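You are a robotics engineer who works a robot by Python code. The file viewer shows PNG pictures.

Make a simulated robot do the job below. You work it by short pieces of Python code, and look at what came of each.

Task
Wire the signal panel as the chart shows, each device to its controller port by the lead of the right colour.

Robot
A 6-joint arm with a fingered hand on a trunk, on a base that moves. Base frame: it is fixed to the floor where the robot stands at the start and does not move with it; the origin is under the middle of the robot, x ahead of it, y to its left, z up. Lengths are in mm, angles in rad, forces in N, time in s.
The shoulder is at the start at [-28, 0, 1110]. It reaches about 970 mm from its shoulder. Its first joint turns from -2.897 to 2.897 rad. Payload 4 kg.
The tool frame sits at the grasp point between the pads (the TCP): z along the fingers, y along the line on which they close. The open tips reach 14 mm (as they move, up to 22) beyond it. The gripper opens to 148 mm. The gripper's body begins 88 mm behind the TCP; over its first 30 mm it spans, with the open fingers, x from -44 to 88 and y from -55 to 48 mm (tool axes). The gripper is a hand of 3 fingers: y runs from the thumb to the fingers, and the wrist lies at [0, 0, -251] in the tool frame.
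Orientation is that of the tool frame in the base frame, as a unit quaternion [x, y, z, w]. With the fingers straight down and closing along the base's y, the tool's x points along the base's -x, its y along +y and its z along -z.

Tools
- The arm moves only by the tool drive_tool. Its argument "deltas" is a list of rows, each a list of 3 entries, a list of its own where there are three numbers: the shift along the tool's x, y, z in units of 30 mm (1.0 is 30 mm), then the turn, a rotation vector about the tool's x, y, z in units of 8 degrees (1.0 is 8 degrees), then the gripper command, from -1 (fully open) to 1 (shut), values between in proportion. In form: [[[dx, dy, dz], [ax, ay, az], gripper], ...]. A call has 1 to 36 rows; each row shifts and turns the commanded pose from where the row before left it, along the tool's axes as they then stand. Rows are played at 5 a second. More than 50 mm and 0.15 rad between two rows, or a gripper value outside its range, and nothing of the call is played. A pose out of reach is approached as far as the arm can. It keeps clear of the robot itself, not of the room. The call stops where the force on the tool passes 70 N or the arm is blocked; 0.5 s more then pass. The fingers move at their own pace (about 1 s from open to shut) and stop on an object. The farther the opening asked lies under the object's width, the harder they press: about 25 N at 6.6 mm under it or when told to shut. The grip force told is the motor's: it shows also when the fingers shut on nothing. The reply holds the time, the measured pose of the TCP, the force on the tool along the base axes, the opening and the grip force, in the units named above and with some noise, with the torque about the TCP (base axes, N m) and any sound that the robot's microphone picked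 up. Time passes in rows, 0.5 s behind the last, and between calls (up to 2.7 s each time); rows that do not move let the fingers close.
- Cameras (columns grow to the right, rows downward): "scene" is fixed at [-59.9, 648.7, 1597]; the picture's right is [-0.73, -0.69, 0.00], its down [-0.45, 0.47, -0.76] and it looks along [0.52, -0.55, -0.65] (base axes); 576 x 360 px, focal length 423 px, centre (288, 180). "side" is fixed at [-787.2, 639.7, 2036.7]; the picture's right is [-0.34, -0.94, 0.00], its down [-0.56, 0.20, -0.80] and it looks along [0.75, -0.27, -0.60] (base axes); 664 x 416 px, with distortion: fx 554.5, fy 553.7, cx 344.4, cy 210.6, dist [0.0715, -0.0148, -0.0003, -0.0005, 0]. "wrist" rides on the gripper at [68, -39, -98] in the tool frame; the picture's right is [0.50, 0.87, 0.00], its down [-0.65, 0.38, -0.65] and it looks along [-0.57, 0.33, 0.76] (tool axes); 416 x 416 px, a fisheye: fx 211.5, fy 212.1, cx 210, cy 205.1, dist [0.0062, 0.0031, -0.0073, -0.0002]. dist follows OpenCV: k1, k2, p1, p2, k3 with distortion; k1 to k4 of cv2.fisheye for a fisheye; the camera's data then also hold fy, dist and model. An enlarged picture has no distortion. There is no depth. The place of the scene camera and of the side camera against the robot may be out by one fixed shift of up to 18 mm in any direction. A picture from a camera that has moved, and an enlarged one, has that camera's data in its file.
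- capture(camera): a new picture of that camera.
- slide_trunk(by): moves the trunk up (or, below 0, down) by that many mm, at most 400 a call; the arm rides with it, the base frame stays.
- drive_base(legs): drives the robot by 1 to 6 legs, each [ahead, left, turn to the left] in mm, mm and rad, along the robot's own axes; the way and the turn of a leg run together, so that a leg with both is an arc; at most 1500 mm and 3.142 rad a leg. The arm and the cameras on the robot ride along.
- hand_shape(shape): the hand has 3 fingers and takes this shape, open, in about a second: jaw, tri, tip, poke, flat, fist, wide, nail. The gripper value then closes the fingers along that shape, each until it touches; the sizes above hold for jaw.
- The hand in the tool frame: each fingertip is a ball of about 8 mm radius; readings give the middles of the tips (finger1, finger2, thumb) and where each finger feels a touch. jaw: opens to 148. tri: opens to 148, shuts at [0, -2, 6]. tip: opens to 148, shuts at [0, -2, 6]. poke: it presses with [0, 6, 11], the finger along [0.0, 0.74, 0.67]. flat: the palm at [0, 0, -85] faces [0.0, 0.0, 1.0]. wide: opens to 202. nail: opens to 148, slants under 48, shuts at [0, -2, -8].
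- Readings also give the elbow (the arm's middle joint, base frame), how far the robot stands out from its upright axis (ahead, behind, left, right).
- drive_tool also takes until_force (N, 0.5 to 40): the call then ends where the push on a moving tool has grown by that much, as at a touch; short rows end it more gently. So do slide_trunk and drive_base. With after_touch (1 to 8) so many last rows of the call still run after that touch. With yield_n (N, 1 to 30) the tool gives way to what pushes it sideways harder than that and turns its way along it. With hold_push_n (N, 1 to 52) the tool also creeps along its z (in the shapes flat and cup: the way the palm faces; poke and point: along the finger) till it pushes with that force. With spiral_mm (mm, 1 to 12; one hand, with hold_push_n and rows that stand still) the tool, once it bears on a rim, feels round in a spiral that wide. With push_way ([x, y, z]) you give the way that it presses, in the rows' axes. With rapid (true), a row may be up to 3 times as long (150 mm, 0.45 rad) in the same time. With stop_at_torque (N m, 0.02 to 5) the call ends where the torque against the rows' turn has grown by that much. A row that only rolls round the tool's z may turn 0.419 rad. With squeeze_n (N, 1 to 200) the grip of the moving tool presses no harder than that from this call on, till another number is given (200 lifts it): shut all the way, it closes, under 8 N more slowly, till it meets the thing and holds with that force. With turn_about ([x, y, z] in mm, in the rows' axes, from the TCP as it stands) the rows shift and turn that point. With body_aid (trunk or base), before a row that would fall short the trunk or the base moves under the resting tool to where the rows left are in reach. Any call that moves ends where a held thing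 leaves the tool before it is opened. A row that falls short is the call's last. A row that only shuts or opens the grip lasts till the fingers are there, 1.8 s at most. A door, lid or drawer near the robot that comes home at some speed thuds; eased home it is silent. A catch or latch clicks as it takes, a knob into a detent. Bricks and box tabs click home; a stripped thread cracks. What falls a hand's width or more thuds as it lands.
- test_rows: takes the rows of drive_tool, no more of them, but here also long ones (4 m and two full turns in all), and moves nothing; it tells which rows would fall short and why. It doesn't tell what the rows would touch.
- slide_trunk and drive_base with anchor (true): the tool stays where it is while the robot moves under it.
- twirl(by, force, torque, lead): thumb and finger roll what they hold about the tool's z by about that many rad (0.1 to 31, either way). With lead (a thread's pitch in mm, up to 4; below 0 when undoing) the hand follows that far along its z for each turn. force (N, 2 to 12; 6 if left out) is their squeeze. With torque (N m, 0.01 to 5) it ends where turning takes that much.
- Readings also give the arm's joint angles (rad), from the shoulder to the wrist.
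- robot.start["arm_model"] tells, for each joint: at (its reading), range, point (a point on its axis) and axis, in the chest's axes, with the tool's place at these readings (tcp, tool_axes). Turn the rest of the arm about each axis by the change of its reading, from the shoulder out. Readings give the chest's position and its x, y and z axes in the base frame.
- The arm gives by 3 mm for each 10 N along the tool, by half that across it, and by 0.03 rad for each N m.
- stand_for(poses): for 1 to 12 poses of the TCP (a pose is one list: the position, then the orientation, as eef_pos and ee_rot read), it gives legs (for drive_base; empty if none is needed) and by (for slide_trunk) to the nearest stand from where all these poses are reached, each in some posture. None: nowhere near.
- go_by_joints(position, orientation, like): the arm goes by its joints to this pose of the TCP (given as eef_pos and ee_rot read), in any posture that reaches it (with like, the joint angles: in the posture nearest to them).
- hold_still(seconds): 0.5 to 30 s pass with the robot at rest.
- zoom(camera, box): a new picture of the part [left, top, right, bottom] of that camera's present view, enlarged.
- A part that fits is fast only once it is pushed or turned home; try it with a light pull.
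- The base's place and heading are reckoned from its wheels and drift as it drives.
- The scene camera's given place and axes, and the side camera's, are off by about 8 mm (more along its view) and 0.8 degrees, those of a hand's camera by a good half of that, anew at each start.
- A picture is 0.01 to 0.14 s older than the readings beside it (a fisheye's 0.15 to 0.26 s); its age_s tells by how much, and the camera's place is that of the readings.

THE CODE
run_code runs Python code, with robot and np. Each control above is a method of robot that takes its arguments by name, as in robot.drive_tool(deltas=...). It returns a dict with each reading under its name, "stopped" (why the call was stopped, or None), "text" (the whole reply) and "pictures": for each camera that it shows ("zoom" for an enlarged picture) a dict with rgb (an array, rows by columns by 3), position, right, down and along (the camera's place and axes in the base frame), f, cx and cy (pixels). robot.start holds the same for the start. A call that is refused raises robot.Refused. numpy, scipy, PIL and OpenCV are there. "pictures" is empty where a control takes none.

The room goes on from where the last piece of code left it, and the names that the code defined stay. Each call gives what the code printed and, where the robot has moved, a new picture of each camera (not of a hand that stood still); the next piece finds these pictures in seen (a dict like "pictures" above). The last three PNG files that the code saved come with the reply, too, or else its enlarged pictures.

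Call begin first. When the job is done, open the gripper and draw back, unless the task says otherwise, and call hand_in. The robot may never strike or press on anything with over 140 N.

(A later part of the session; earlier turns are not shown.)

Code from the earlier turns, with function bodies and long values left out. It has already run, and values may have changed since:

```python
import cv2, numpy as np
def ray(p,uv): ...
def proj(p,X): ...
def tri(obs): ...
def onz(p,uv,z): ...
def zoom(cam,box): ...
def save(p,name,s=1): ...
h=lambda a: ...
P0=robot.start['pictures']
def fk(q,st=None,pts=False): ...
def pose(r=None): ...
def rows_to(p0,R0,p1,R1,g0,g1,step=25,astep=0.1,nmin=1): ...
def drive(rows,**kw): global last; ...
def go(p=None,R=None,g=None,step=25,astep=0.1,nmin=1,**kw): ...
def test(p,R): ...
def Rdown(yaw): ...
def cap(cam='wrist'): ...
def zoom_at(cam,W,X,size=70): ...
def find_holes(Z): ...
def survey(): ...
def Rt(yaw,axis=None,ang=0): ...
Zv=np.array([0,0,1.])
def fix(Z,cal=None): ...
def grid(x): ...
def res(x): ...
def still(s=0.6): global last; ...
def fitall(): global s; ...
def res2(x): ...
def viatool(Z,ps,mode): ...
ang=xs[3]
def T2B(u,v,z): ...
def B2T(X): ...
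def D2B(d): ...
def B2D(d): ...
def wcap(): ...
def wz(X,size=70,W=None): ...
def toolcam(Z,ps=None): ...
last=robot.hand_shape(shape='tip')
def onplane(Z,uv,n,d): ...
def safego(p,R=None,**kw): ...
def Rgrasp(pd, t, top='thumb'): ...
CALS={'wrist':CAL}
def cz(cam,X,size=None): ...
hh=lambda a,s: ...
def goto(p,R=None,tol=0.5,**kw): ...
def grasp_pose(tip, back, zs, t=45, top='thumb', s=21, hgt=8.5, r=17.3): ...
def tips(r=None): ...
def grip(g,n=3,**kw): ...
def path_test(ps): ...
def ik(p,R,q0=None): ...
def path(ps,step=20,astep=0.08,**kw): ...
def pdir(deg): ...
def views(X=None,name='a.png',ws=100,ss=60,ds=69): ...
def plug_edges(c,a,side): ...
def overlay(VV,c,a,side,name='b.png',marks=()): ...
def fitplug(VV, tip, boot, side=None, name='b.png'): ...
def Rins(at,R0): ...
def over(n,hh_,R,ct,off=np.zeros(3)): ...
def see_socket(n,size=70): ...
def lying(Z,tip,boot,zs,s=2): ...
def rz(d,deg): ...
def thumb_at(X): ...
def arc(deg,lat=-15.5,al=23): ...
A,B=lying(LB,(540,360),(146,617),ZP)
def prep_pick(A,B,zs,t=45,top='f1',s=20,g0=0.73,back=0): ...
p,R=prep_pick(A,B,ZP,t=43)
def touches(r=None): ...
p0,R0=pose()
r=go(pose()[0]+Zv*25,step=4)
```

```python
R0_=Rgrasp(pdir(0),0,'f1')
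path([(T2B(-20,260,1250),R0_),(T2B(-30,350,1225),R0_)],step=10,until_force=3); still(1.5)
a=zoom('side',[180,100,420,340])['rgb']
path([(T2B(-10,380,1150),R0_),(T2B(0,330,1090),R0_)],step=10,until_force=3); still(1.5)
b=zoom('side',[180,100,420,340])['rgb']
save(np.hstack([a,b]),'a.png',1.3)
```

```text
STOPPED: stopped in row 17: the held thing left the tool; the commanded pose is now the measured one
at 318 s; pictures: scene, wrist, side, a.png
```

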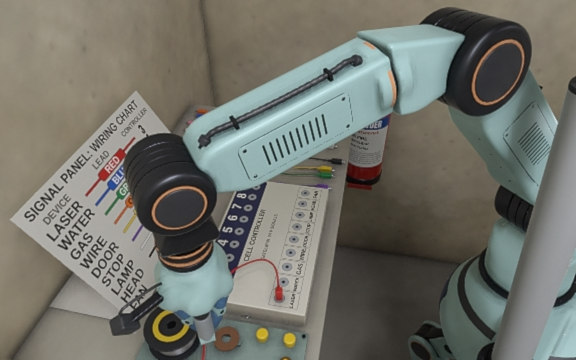

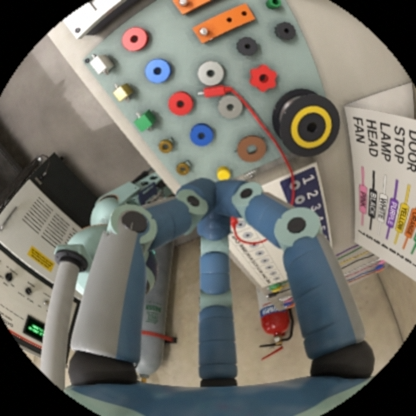

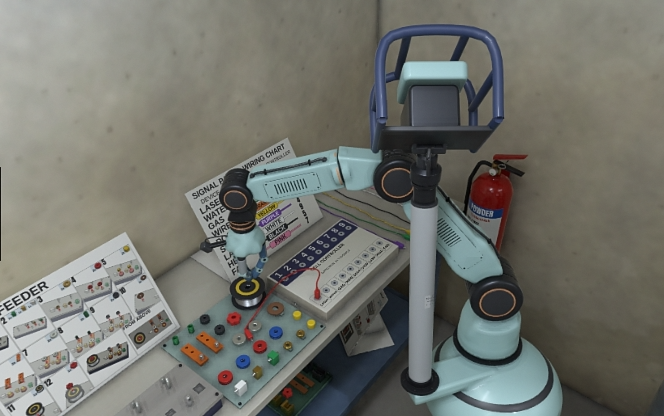

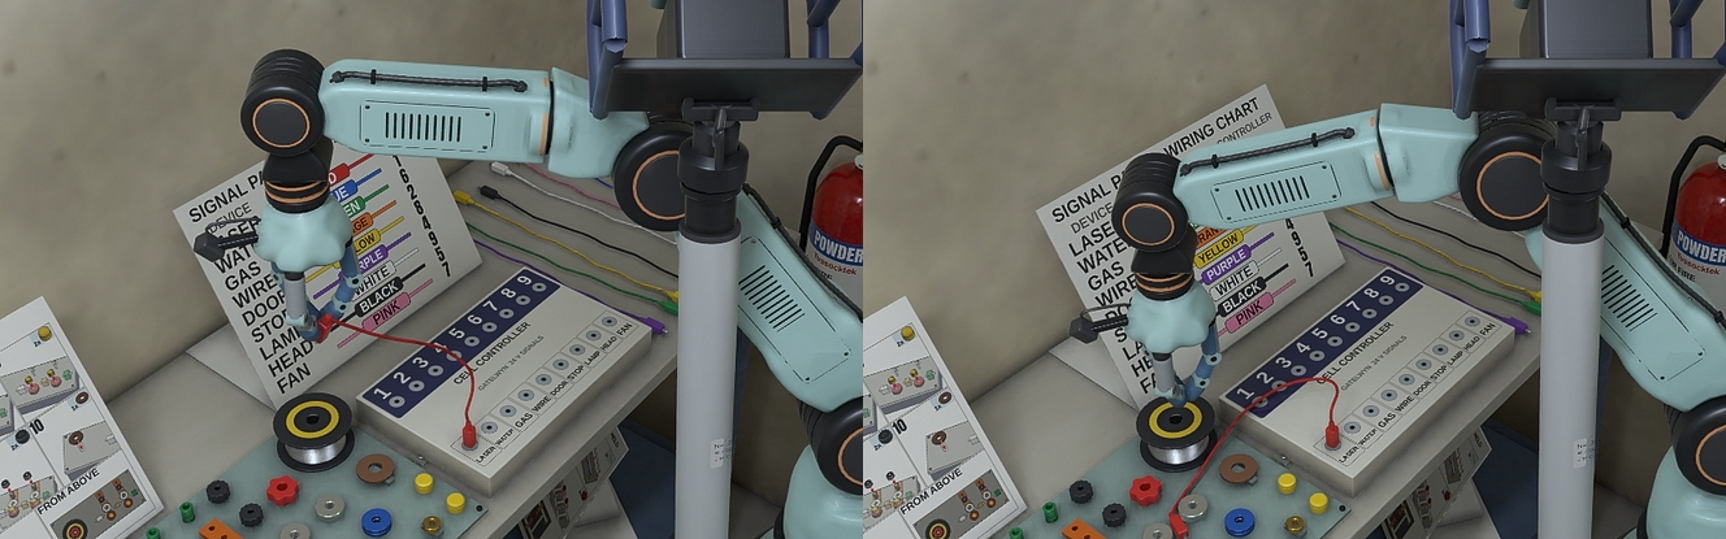

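```python
print(last['text'])
grip(-1,6)
a=zoom('side',[160,270,330,410]); save(a,'a.png',2)
s0=P0['side']['rgb'][270:410,160:330]; s1=cap('side')['rgb'][270:410,160:330]
save(np.hstack([s0,s1]),'b.png',4)
PB=fix(zoom('wrist',[130,40,300,210])); save(PB,'c.png',2.5)
```

```text
clock: 318.2
eef_pos: [223.2, 525.9, 1097.5]
ee_rot: [0.856, 0.518, 0.002, 0.005]
wrist_force: [0.5, -1.4, -0.3]
mean force: [-0.05, -0.09, 0.03]
moment: [0.0, 0.02, 0.0]
grip_width: 0.0
grasp_force: 25.2
shape: tip
fingertips: [[3.2, 2.6, 5.2], [-6.9, 2.2, 6.6], [0.3, -5.8, 4.4]]
joint angles: [-1.19, 0.532, 0.0, 1.239, -0.15, 1.318, 1.705]
elbow: [99.4, 204.8, 1396.8]
trunk travel left (down, up): [-261.0, 56.0]
robot x, y, heading: [-4.0, -1.7, 0.0]
stands out: [273.0, 287.0, 636.0, 260.0]
chest position: [-58.3, -0.1, 1114.6]
chest axes: [[0.9893, 0.0, -0.1456], [0.0, 1.0, 0.0], [0.1456, 0.0, 0.9893]]
-1 w 147.1 F 0.1 tips [[70.9, 40.9, 5.4], [-71.6, 40.6, 6.4], [-0.1, -81.8, 6.2]] touch None wf [0.06, -0.11, 0.11]
at 321 s; pictures: scene, wrist, side, a.png, b.png, c.png
```

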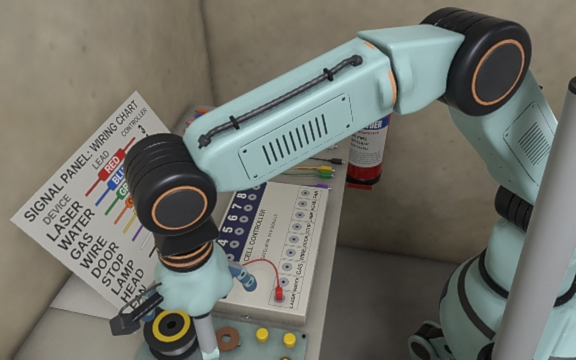

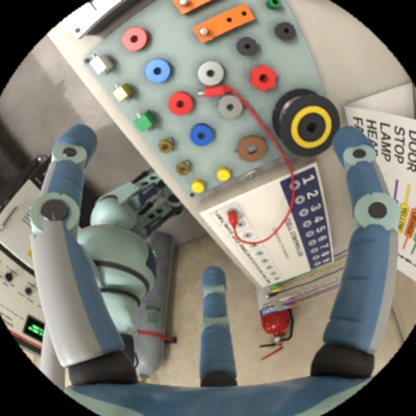

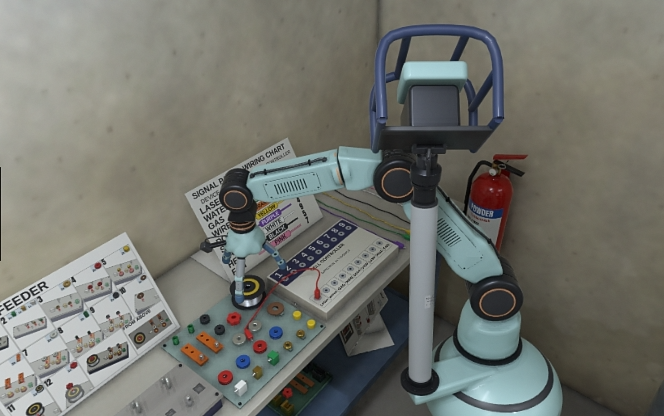

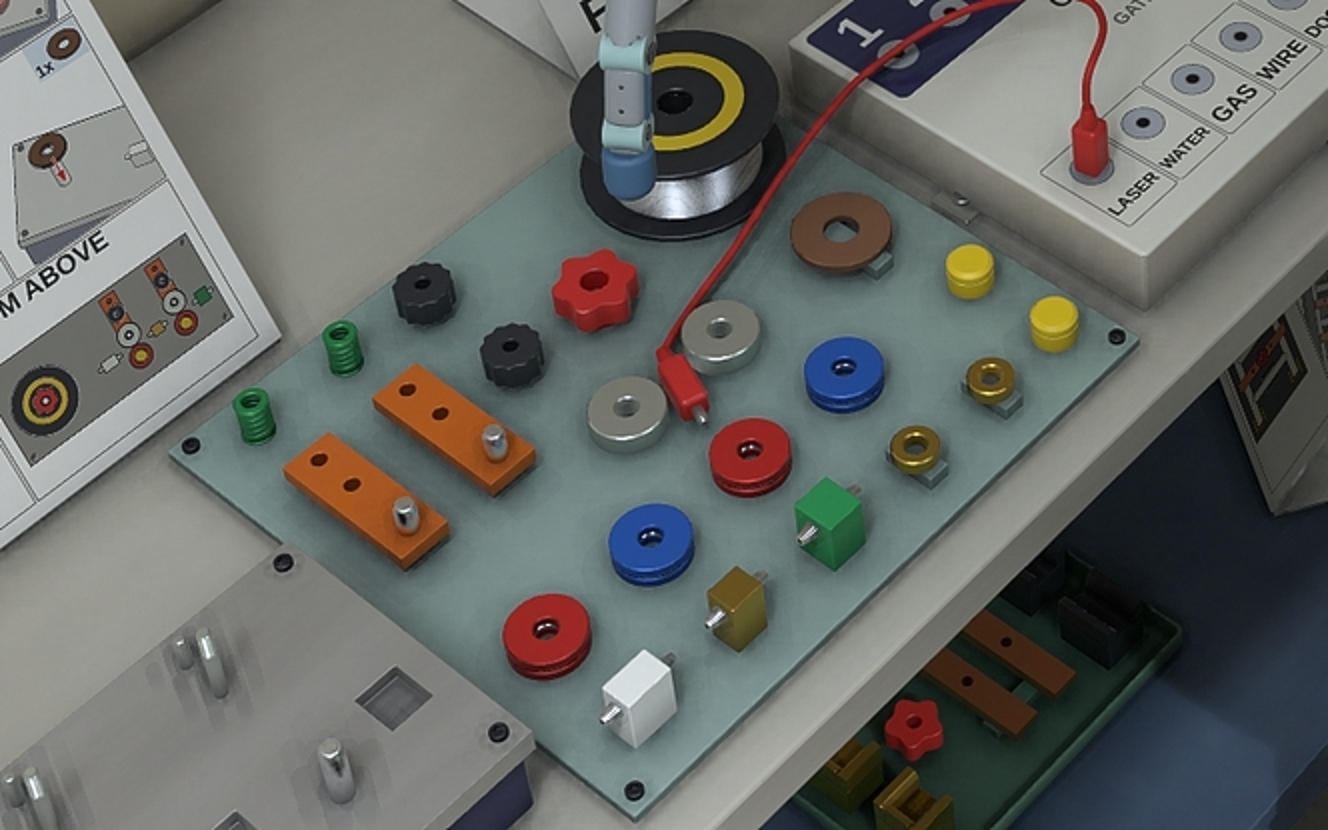

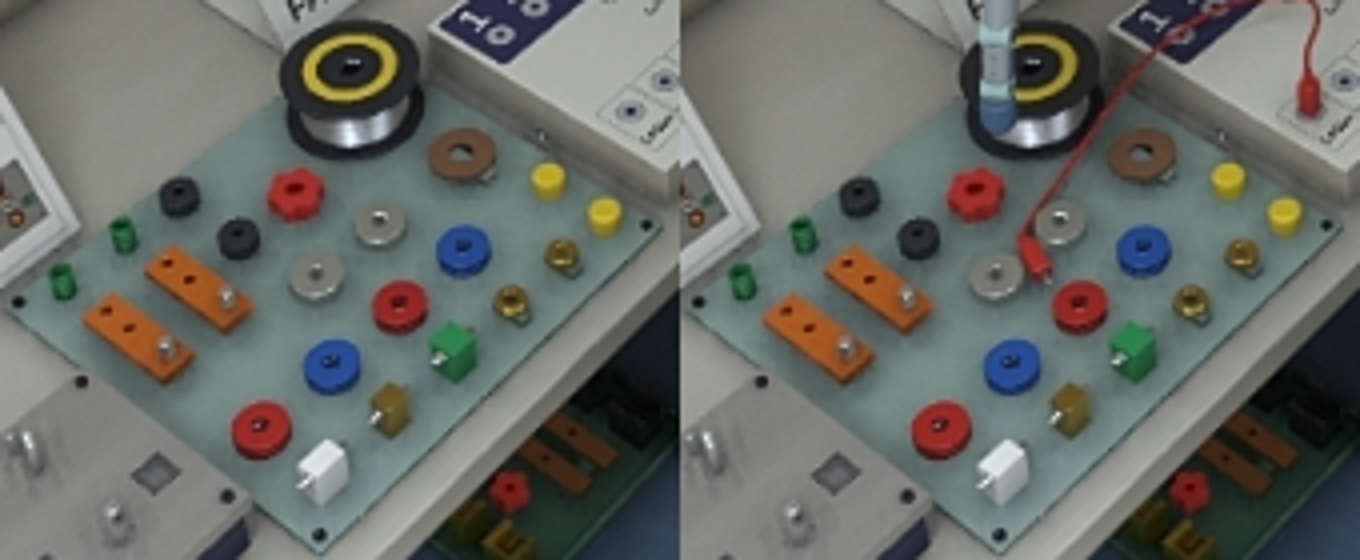

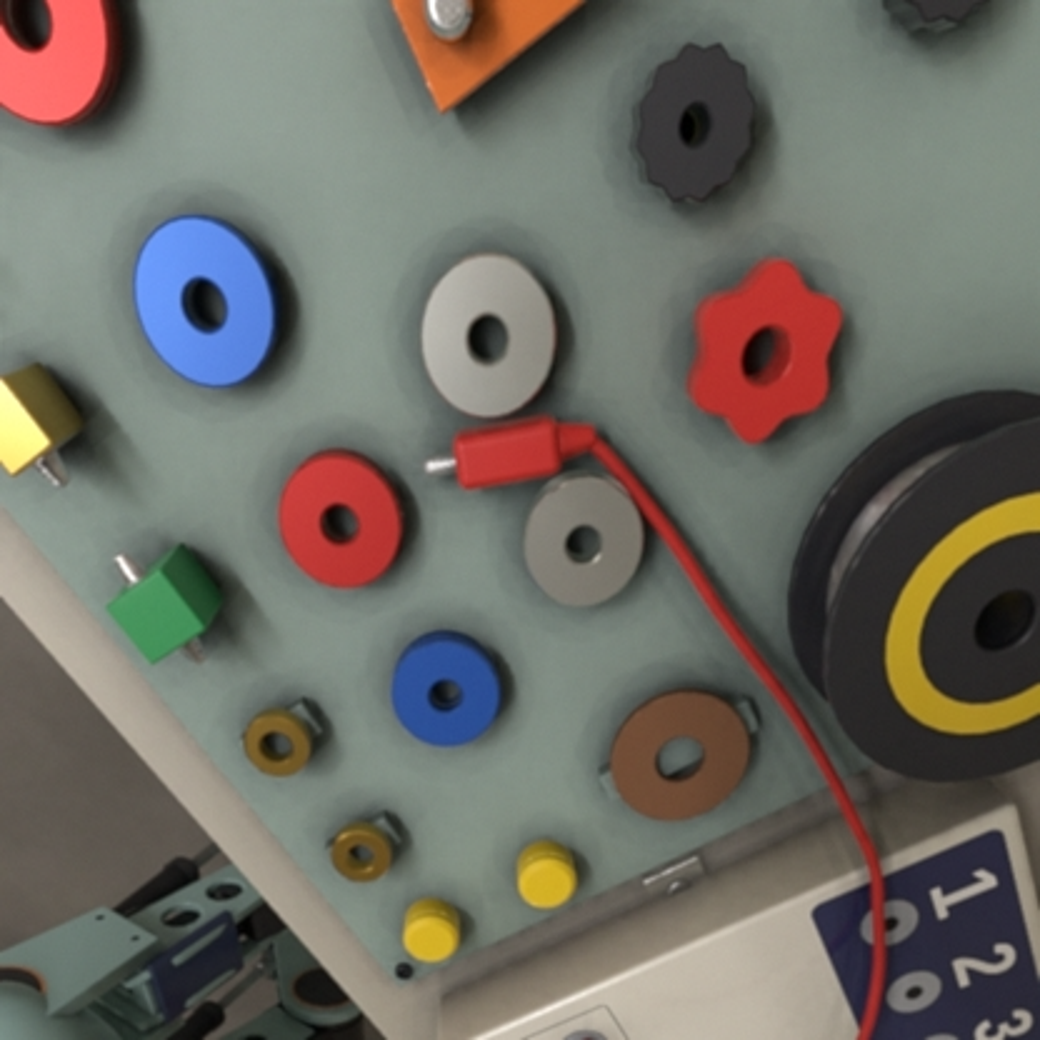

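```python
from scipy import ndimage as ndi
def cmask(rgb,col):
    hsv=cv2.cvtColor(rgb,cv2.COLOR_RGB2HSV); H,S,Vv=[hsv[...,i].astype(int) for i in range(3)]
    return {'red':((H<6)|(H>174))&(S>130)&(Vv>50),'orange':(H>=7)&(H<18)&(S>160)&(Vv>70),'yellow':(H>=19)&(H<32)&(S>150)&(Vv>70),
            'green':(H>55)&(H<82)&(S>120)&(Vv>40),'blue':(H>106)&(H<120)&(S>160)&(Vv>70),'purple':(H>128)&(H<148)&(S>100)&(Vv>50),
            'pink':(H>158)&(H<175)&(S>70)&(S<165)&(Vv>90),'black':(Vv<55)&(S<70),'white':(S<35)&(Vv>150)}[col]
def projN(Z,X):
    d=X-Z['position']; w=d@Z['along']
    return np.stack([Z['f']*(d@Z['right'])/w+Z['cx'],Z['f']*(d@Z['down'])/w+Z['cy']],-1)
def trace(Z1,pts,Z2s,col,zr=(862,1060)):
    out=[]
    DT=[ndi.distance_transform_edt(~cmask(Z['rgb'],col))-ndi.distance_transform_edt(cmask(Z['rgb'],col)) for Z in Z2s]
    for q in pts:
        o,d=ray(Z1,q); zs=np.arange(*zr,0.5); X=o+np.outer((zs-o[2])/d[2],d); c=0
        for Z,D in zip(Z2s,DT):
            uv=projN(Z,X); c=c+ndi.map_coordinates(D,[uv[:,1],uv[:,0]],order=1,cval=50)
        i=np.argmin(c); out.append(X[i]); print(q,B2T(X[i]),round(c[i],1))
    return np.array(out)
path([(T2B(-20,200,1100),Rdown(92.5))]); still()
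Tw=fix(zoom('wrist',[130,50,320,240])); Td=fix(zoom('side',[230,250,340,350]),CALS['side']); Ts=fix(zoom('scene',[180,240,320,360]),CALS['scene'])
save(Tw,'a.png',2); save(Td,'b.png',1.5); save(Ts,'c.png',1.5)
```

```text
at 327 s; pictures: scene, wrist, side, a.png, b.png, c.png
```

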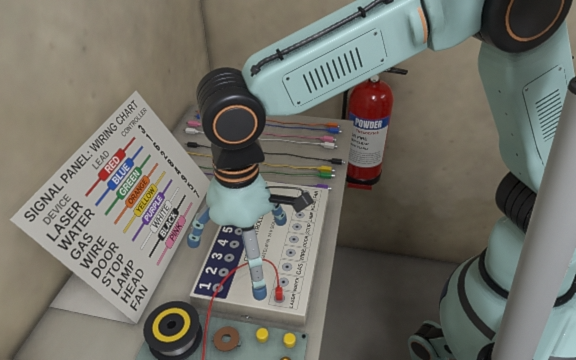

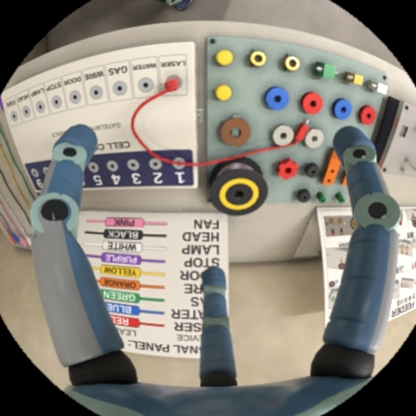

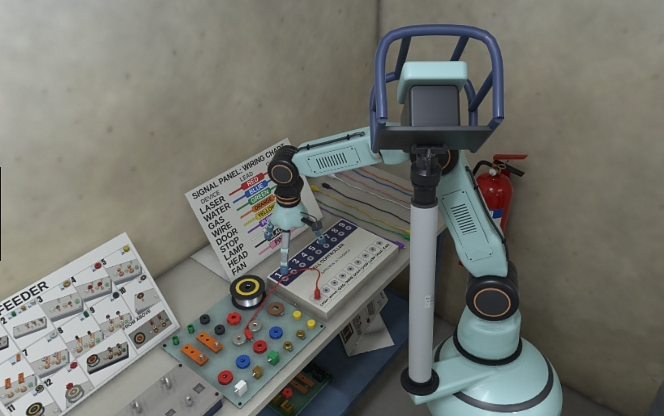

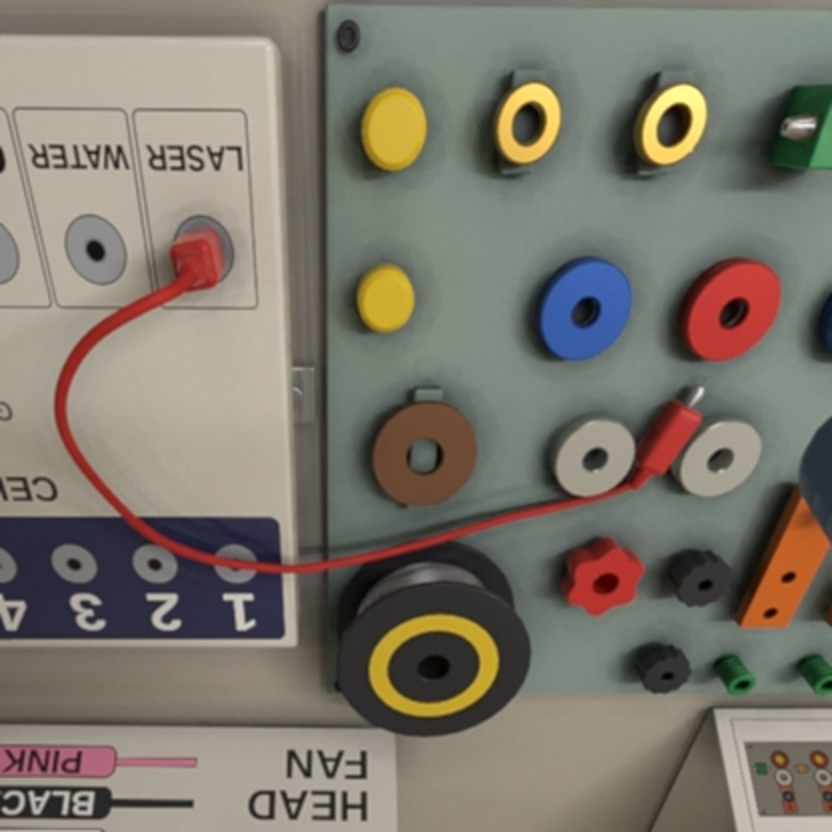

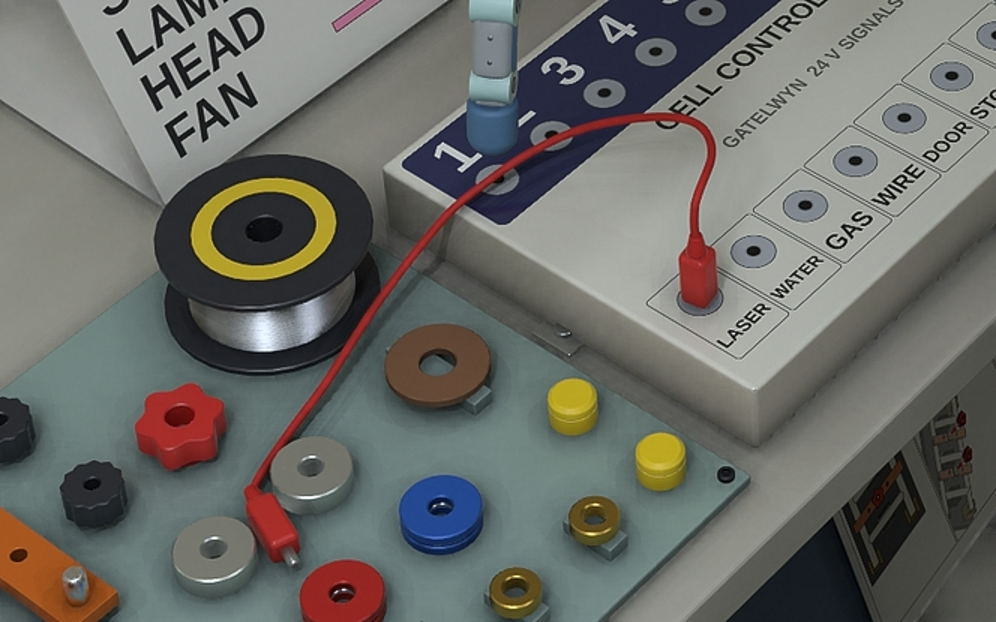

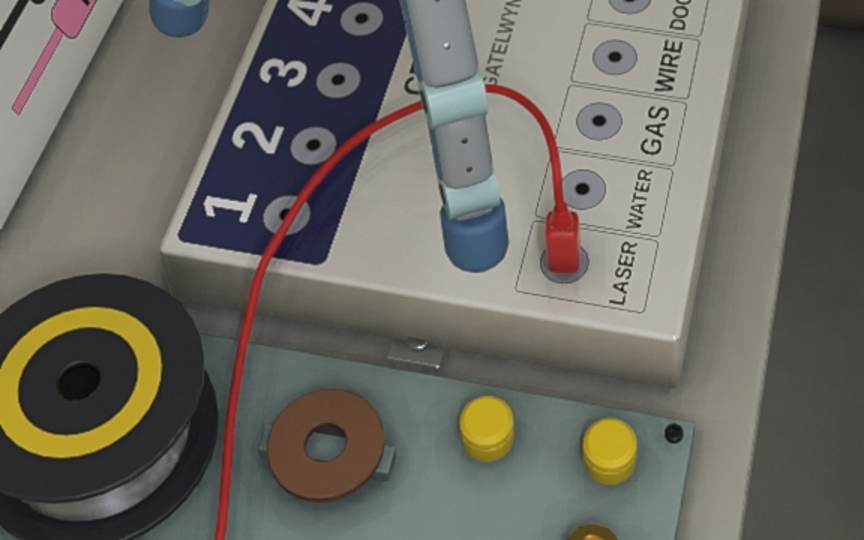

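```python
pts=[(180,286),(140,307),(100,331),(72,365),(60,405),(72,450),(100,487),(140,528),(190,555),(240,566),(300,569),(360,559),(450,534),(550,508),(625,488)]
CP=trace(Tw,[h(q) for q in pts],[Td],'red')
print(np.cumsum(np.linalg.norm(np.diff(CP,axis=0),axis=1)))
print('plug',B2T(onz(Tw,h((640,482)),872)),B2T(onz(Tw,h((700,388)),872)))
print('reel top',B2T(tri([(Tw,h((433,667))),(Td,hh((263,229),1.5))])[0]))
```

```text
[ 89.75 142.75] [-52.73 143.21 906.5 ] -12.0
[ 69.75 153.25] [-43.12 124.11 891.5 ] -5.2
[ 49.75 165.25] [-54.67 134.07 980.5 ] -2.6
[ 35.75 182.25] [-37.43 112.97 948.  ] -3.0
[ 29.75 202.25] [-25.87 107.   951.  ] -2.8
[ 35.75 224.75] [ -8.78 105.19 945.5 ] -2.9
[ 49.75 243.25] [  7.46 109.98 939.5 ] -2.9
[ 69.75 263.75] [ 29.97 118.48 928.  ] -3.0
[ 94.75 277.25] [ 49.76 134.22 914.5 ] -2.4
[119.75 282.75] [ 59.81 154.76 906.5 ] -2.8
[149.75 284.25] [ 65.64 182.14 899.  ] -2.8
[179.75 279.25] [ 61.61 210.79 896.5 ] -2.8
[224.75 266.75] [ 65.65 258.68 863.  ] -3.0
[274.75 253.75] [ 50.46 307.16 864.5 ] -2.8
[312.25 243.75] [ 39.2  341.39 866.  ] -4.0
[ 26.11 116.41 158.82 172.17 190.21 208.17 234.84 263.51 287.73 316.71 345.75 404.34 455.16 491.23]
plug [ 33.57 345.06 872.  ] [ -9.19 358.8  872.  ]
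reel top [119.01 250.1  907.12]
at 327 s; pictures: none, as the robot has not moved
```

```python
A0=np.rad2deg(ang)
def RT(tdeg): return Rdown(tdeg-90+A0)
grip(0.3,5)
path([(T2B(12,111,1000),RT(18))]); goto(T2B(12,111,965))
r=go(T2B(12,111,922),step=5,until_force=3); print(tips(),touches())
VV=views(T2B(12,111,930),'a.png',ws=200,ss=100,ds=100)
r=drive([[[0,0,0],[0,0,0],g] for g in [0.45,0.6,0.75,0.9,0.97,0.97,0.97,0.97]]); print(r['fingertips'],r.get('touch'),r['grasp_force'])
r=go(T2B(5,130,970),step=5,until_force=3); still()
VV=views(None,'b.png',ws=200,ss=100,ds=100)
```

```text
0.3 w 51.3 F 0.0 tips [[28.5, 16.2, 5.9], [-29.1, 17.4, 6.1], [0.5, -34.5, 6.0]] touch None wf [0.03, 0.06, 0.02]
[[ 42.48 104.66 917.16]
 [-11.92  85.7  917.12]
 [  0.17 144.21 917.32]] []
[[4.9, 3.2, 4.8], [-4.9, 2.6, 5.1], [0.2, -5.0, 5.0]] None 25.4
at 348 s; pictures: scene, wrist, side, a.png, b.png
```

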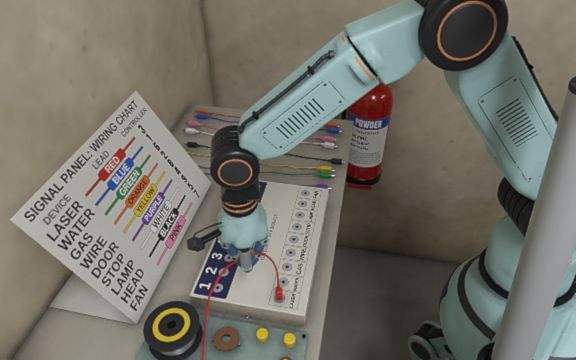

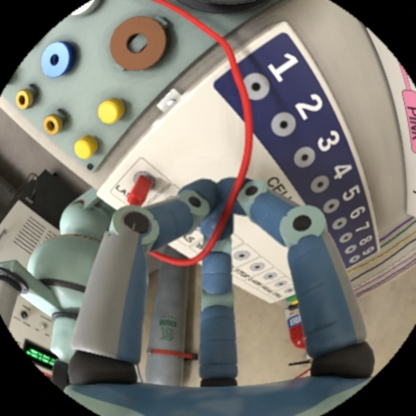

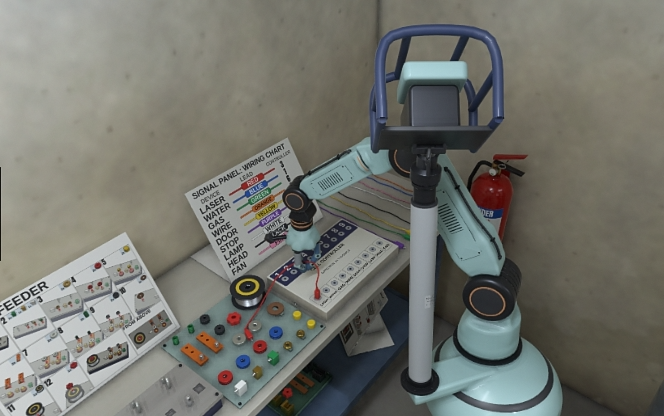

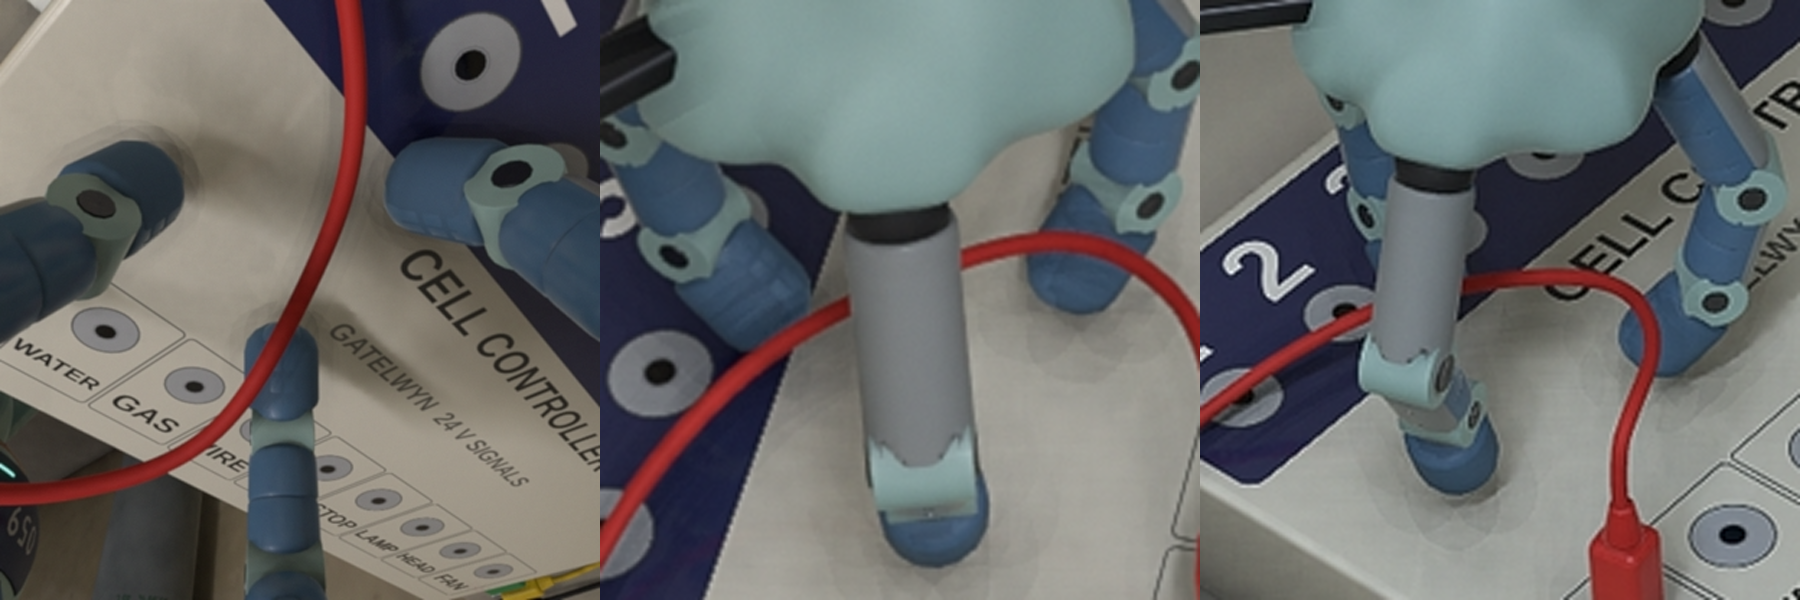

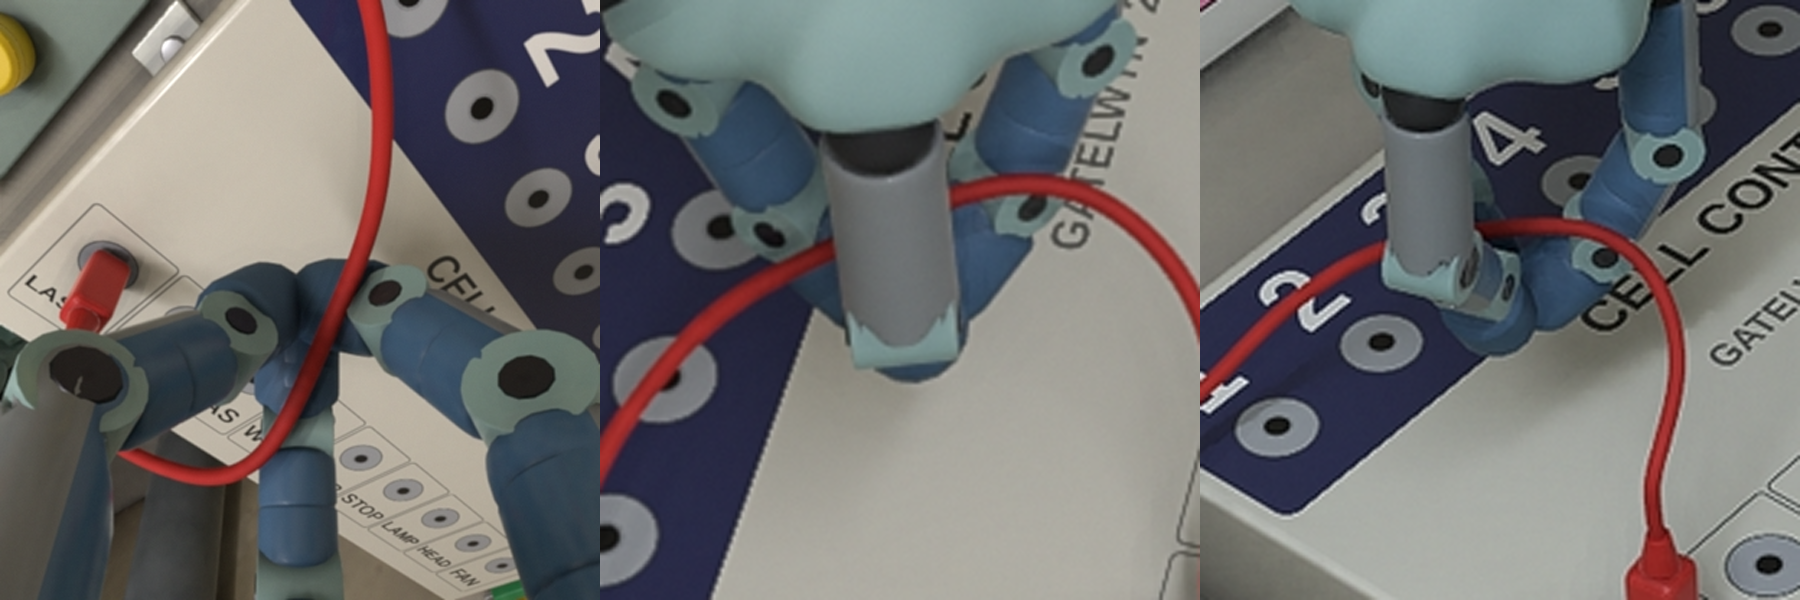

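```python
def sidev(box=[200,190,400,360]): return zoom('side',box)['rgb']
r=path([(T2B(5,200,1010),RT(45)),(T2B(20,280,1025),RT(55))],step=6,until_force=2.5); r=still(); print(r['mean force'],B2T(r['eef_pos']))
a=sidev(); 
save(np.hstack([a,cap()['rgb'][:a.shape[0]]]),'a.png',1.5)
```

```text
[-0.22, -0.02, 0.26] [  20.45  280.16 1024.2 ]
at 355 s; pictures: scene, wrist, side, a.png
```

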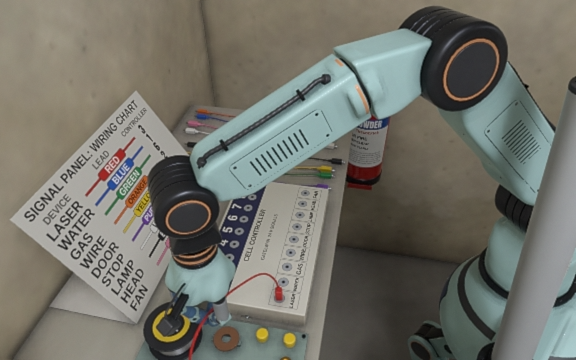

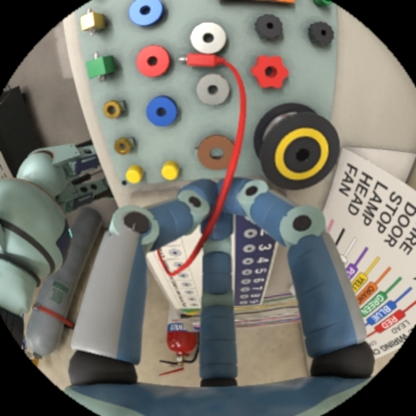

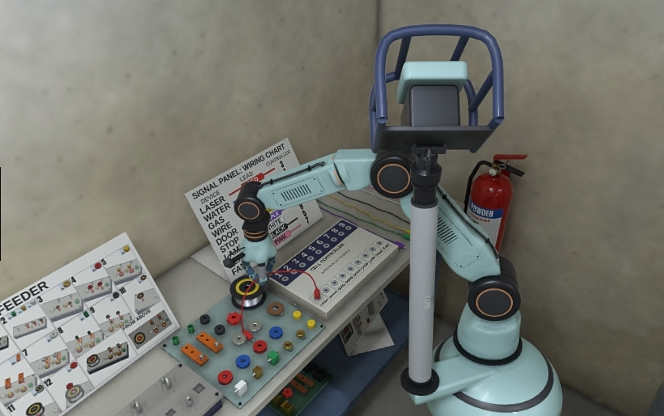

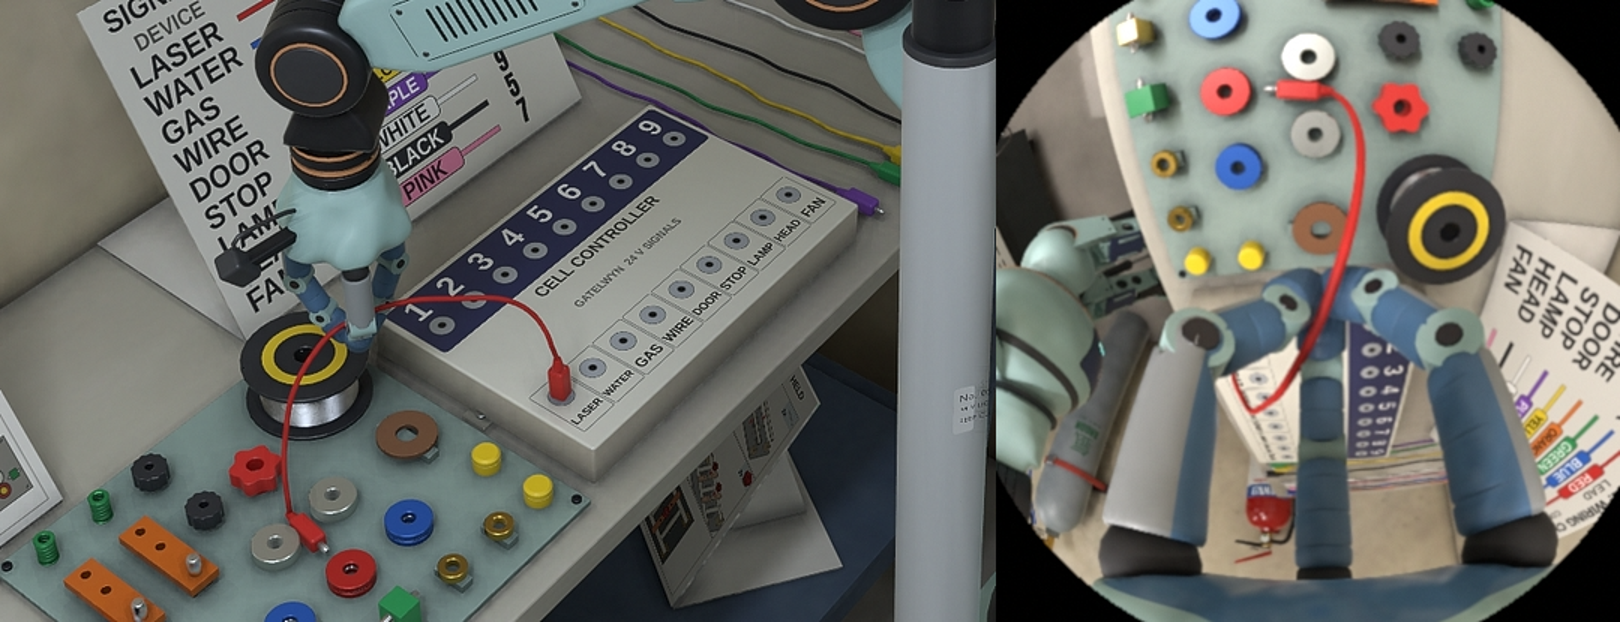

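```python
r=path([(T2B(12,312,1040),RT(60)),(T2B(8,312,1075),RT(60))],step=3,until_force=2.5); r=still(); print(r['mean force'],B2T(r['eef_pos']))
a=np.hstack([sidev(),cap()['rgb'][:415]])
r=path([(T2B(5,305,1120),RT(60))],step=3,until_force=2.5); r=still(1.5); print(r['mean force'],B2T(r['eef_pos']))
b=np.hstack([sidev(),cap()['rgb'][:415]])
save(np.vstack([a,b]),'a.png',1.3)
```

```text
STOPPED: stopped in row 18: the force on the tool changed by as much as was asked; the commanded pose now lies on the row's line, as far along as the tool got
[0.28, -1.55, -0.83] [  11.08  310.46 1050.6 ]
STOPPED: stopped in row 7: the force on the tool changed by as much as was asked; the commanded pose now lies on the row's line, as far along as the tool got
[0.32, -2.15, -1.56] [   9.39  311.53 1062.  ]
at 363 s; pictures: scene, wrist, side, a.png
```

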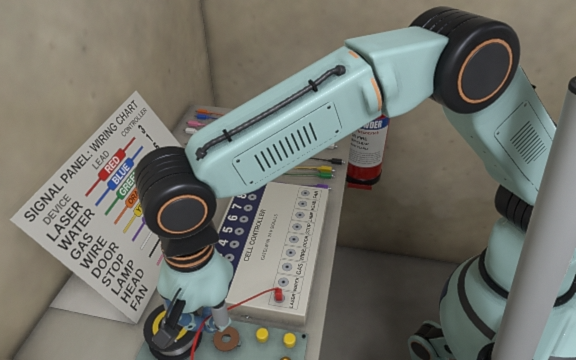

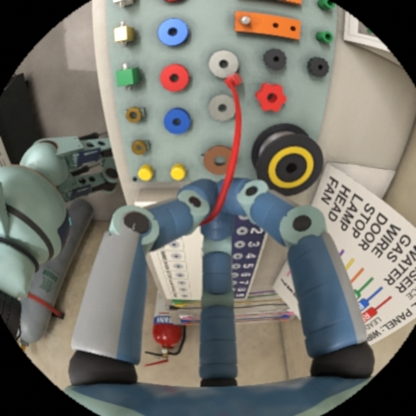

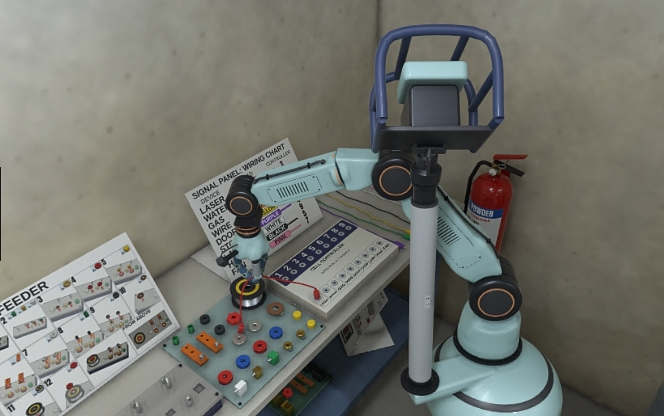

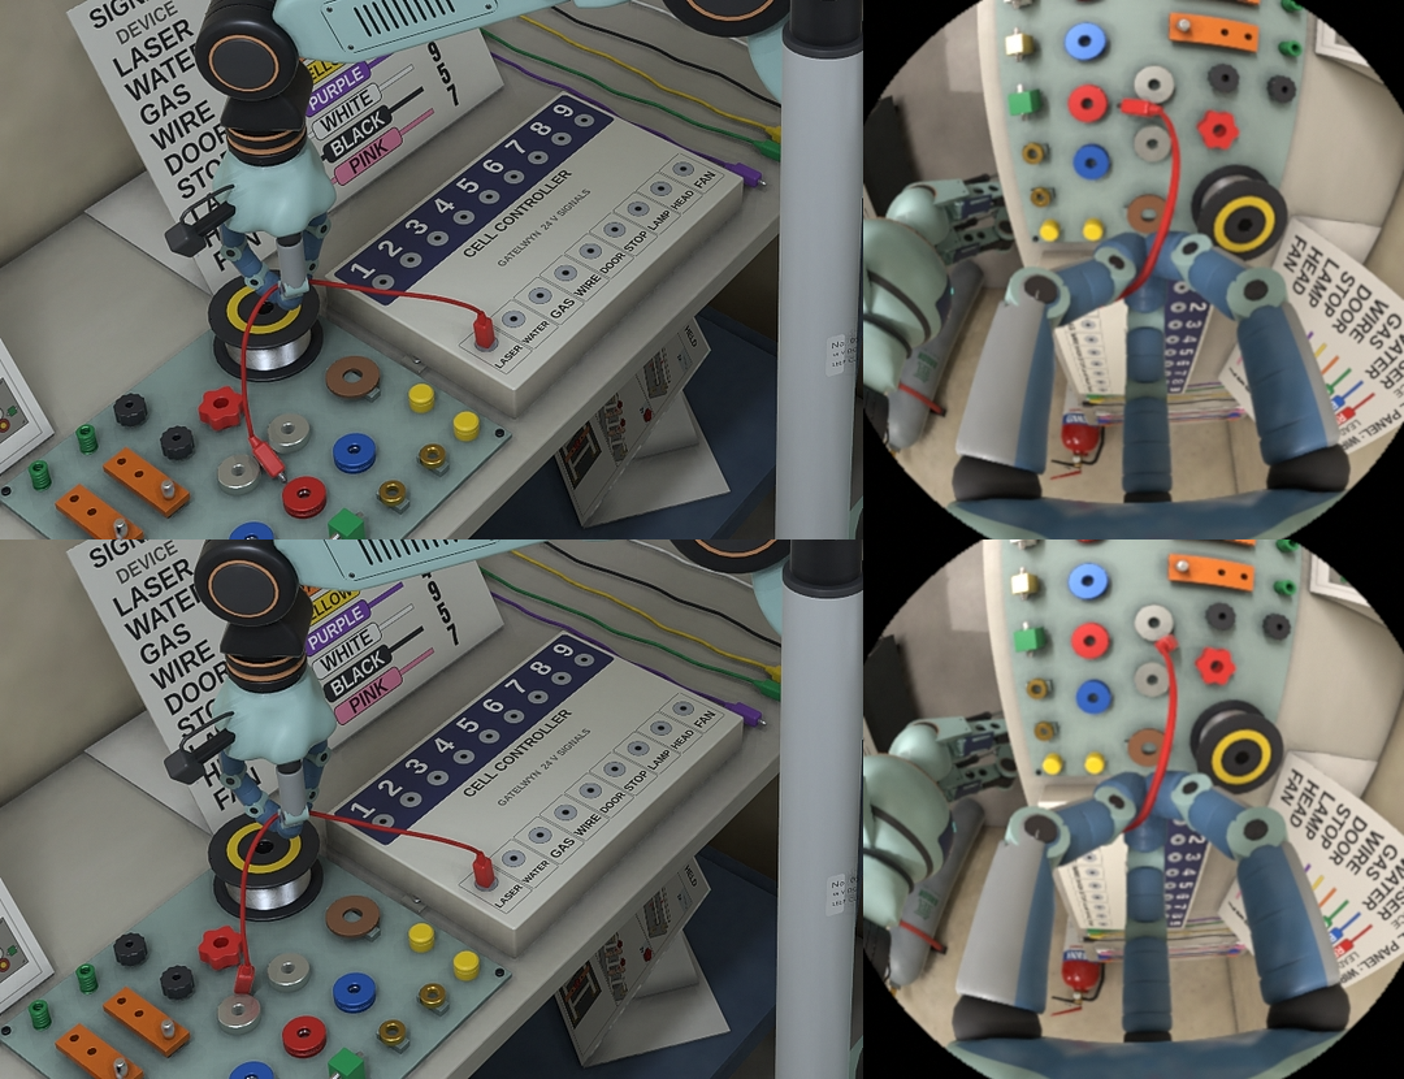

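```python
r=path([(T2B(5,295,1073),RT(60)),(T2B(0,270,1097),RT(55)),(T2B(-5,215,1126),RT(35)),(T2B(-10,150,1137),RT(-10)),(T2B(-15,70,1120),RT(-55))],step=4,astep=0.03,until_force=3); r=still(2); print(r['mean force'],B2T(r['eef_pos']),r['joint angles'])
save(np.hstack([sidev([230,150,430,340]),cap()['rgb'][:415]]),'a.png',1.5)
s1=cap('side')['rgb'][270:410,160:330]; save(np.hstack([s0,s1]),'b.png',4)
```

```text
[-0.38, 0.19, -1.36] [ -13.89   70.03 1122.2 ] [-0.721, 0.194, 0.0, 1.616, -0.105, 1.234, 2.714]
at 385 s; pictures: scene, wrist, side, a.png, b.png
```

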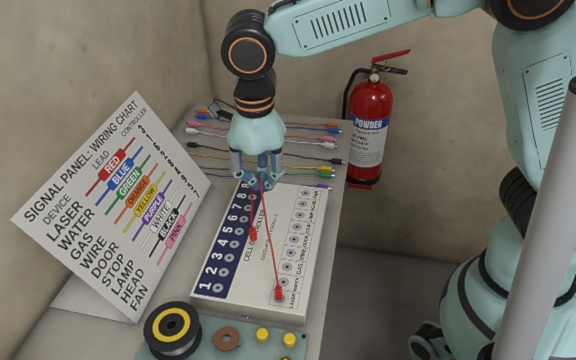

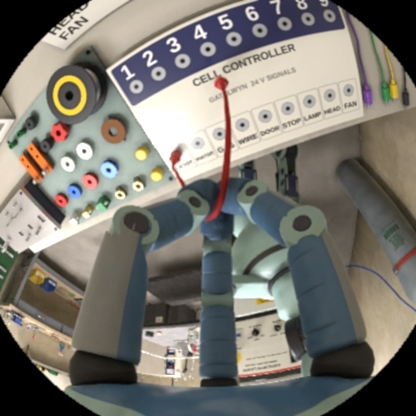

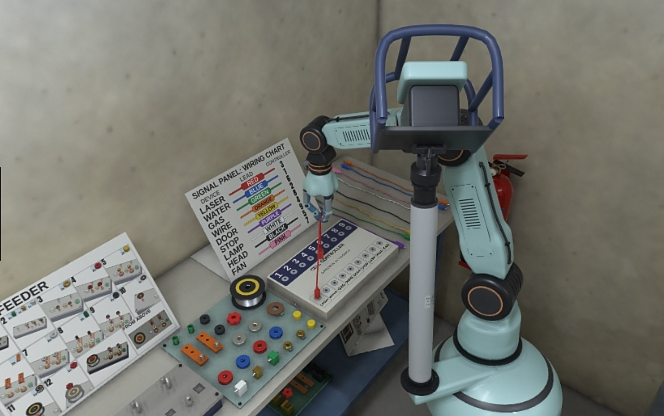

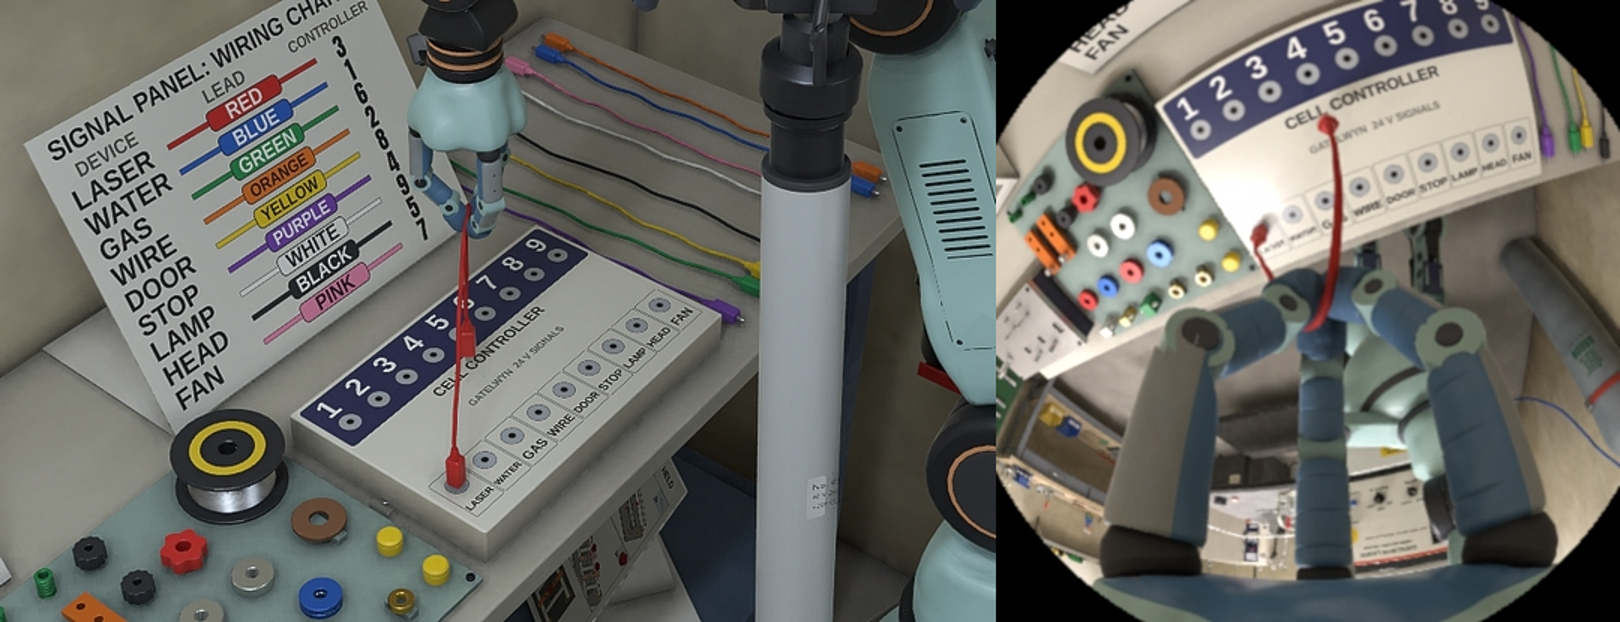

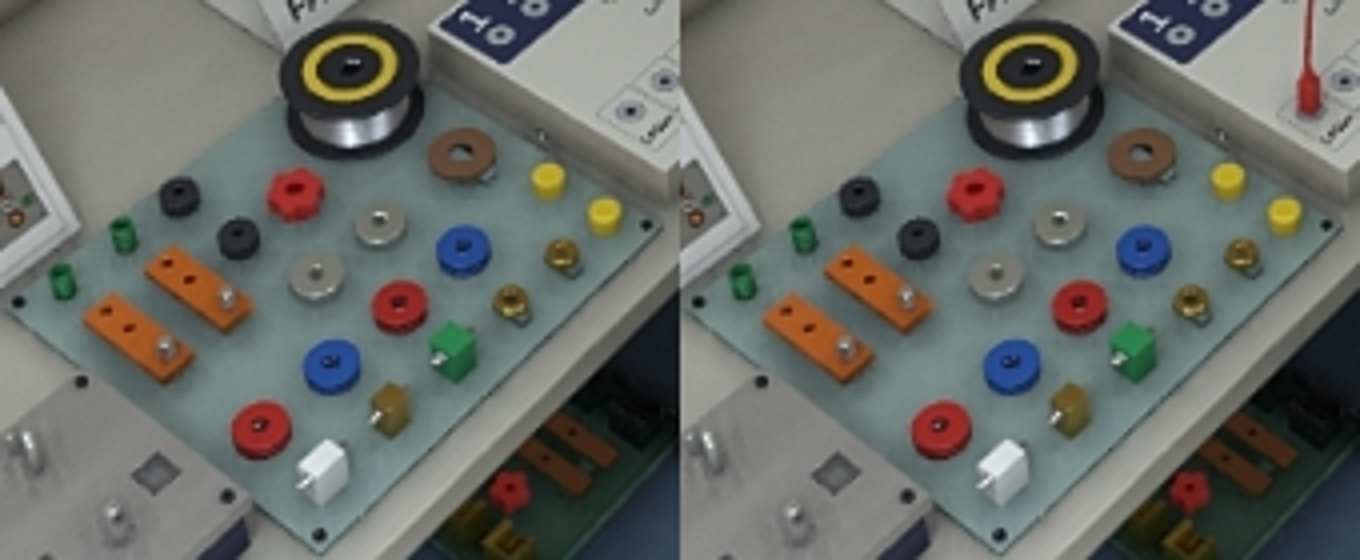

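```python
r=path([(T2B(-25,20,1080),RT(-62)),(T2B(-30,-12,1040),RT(-65)),(T2B(-30,-25,1010),RT(-65))],step=4,astep=0.03,until_force=3); r=still(1); print(r['mean force'],B2T(r['eef_pos']),r['joint angles'])
save(np.hstack([sidev([230,150,430,340]),cap()['rgb'][:415]]),'a.png',1.5)
```

```text
[-0.12, 0.34, 0.17] [ -31.19  -26.77 1009.4 ] [-0.492, 0.246, 0.0, 1.861, -0.096, 0.906, 2.681]
at 394 s; pictures: scene, wrist, side, a.png
```

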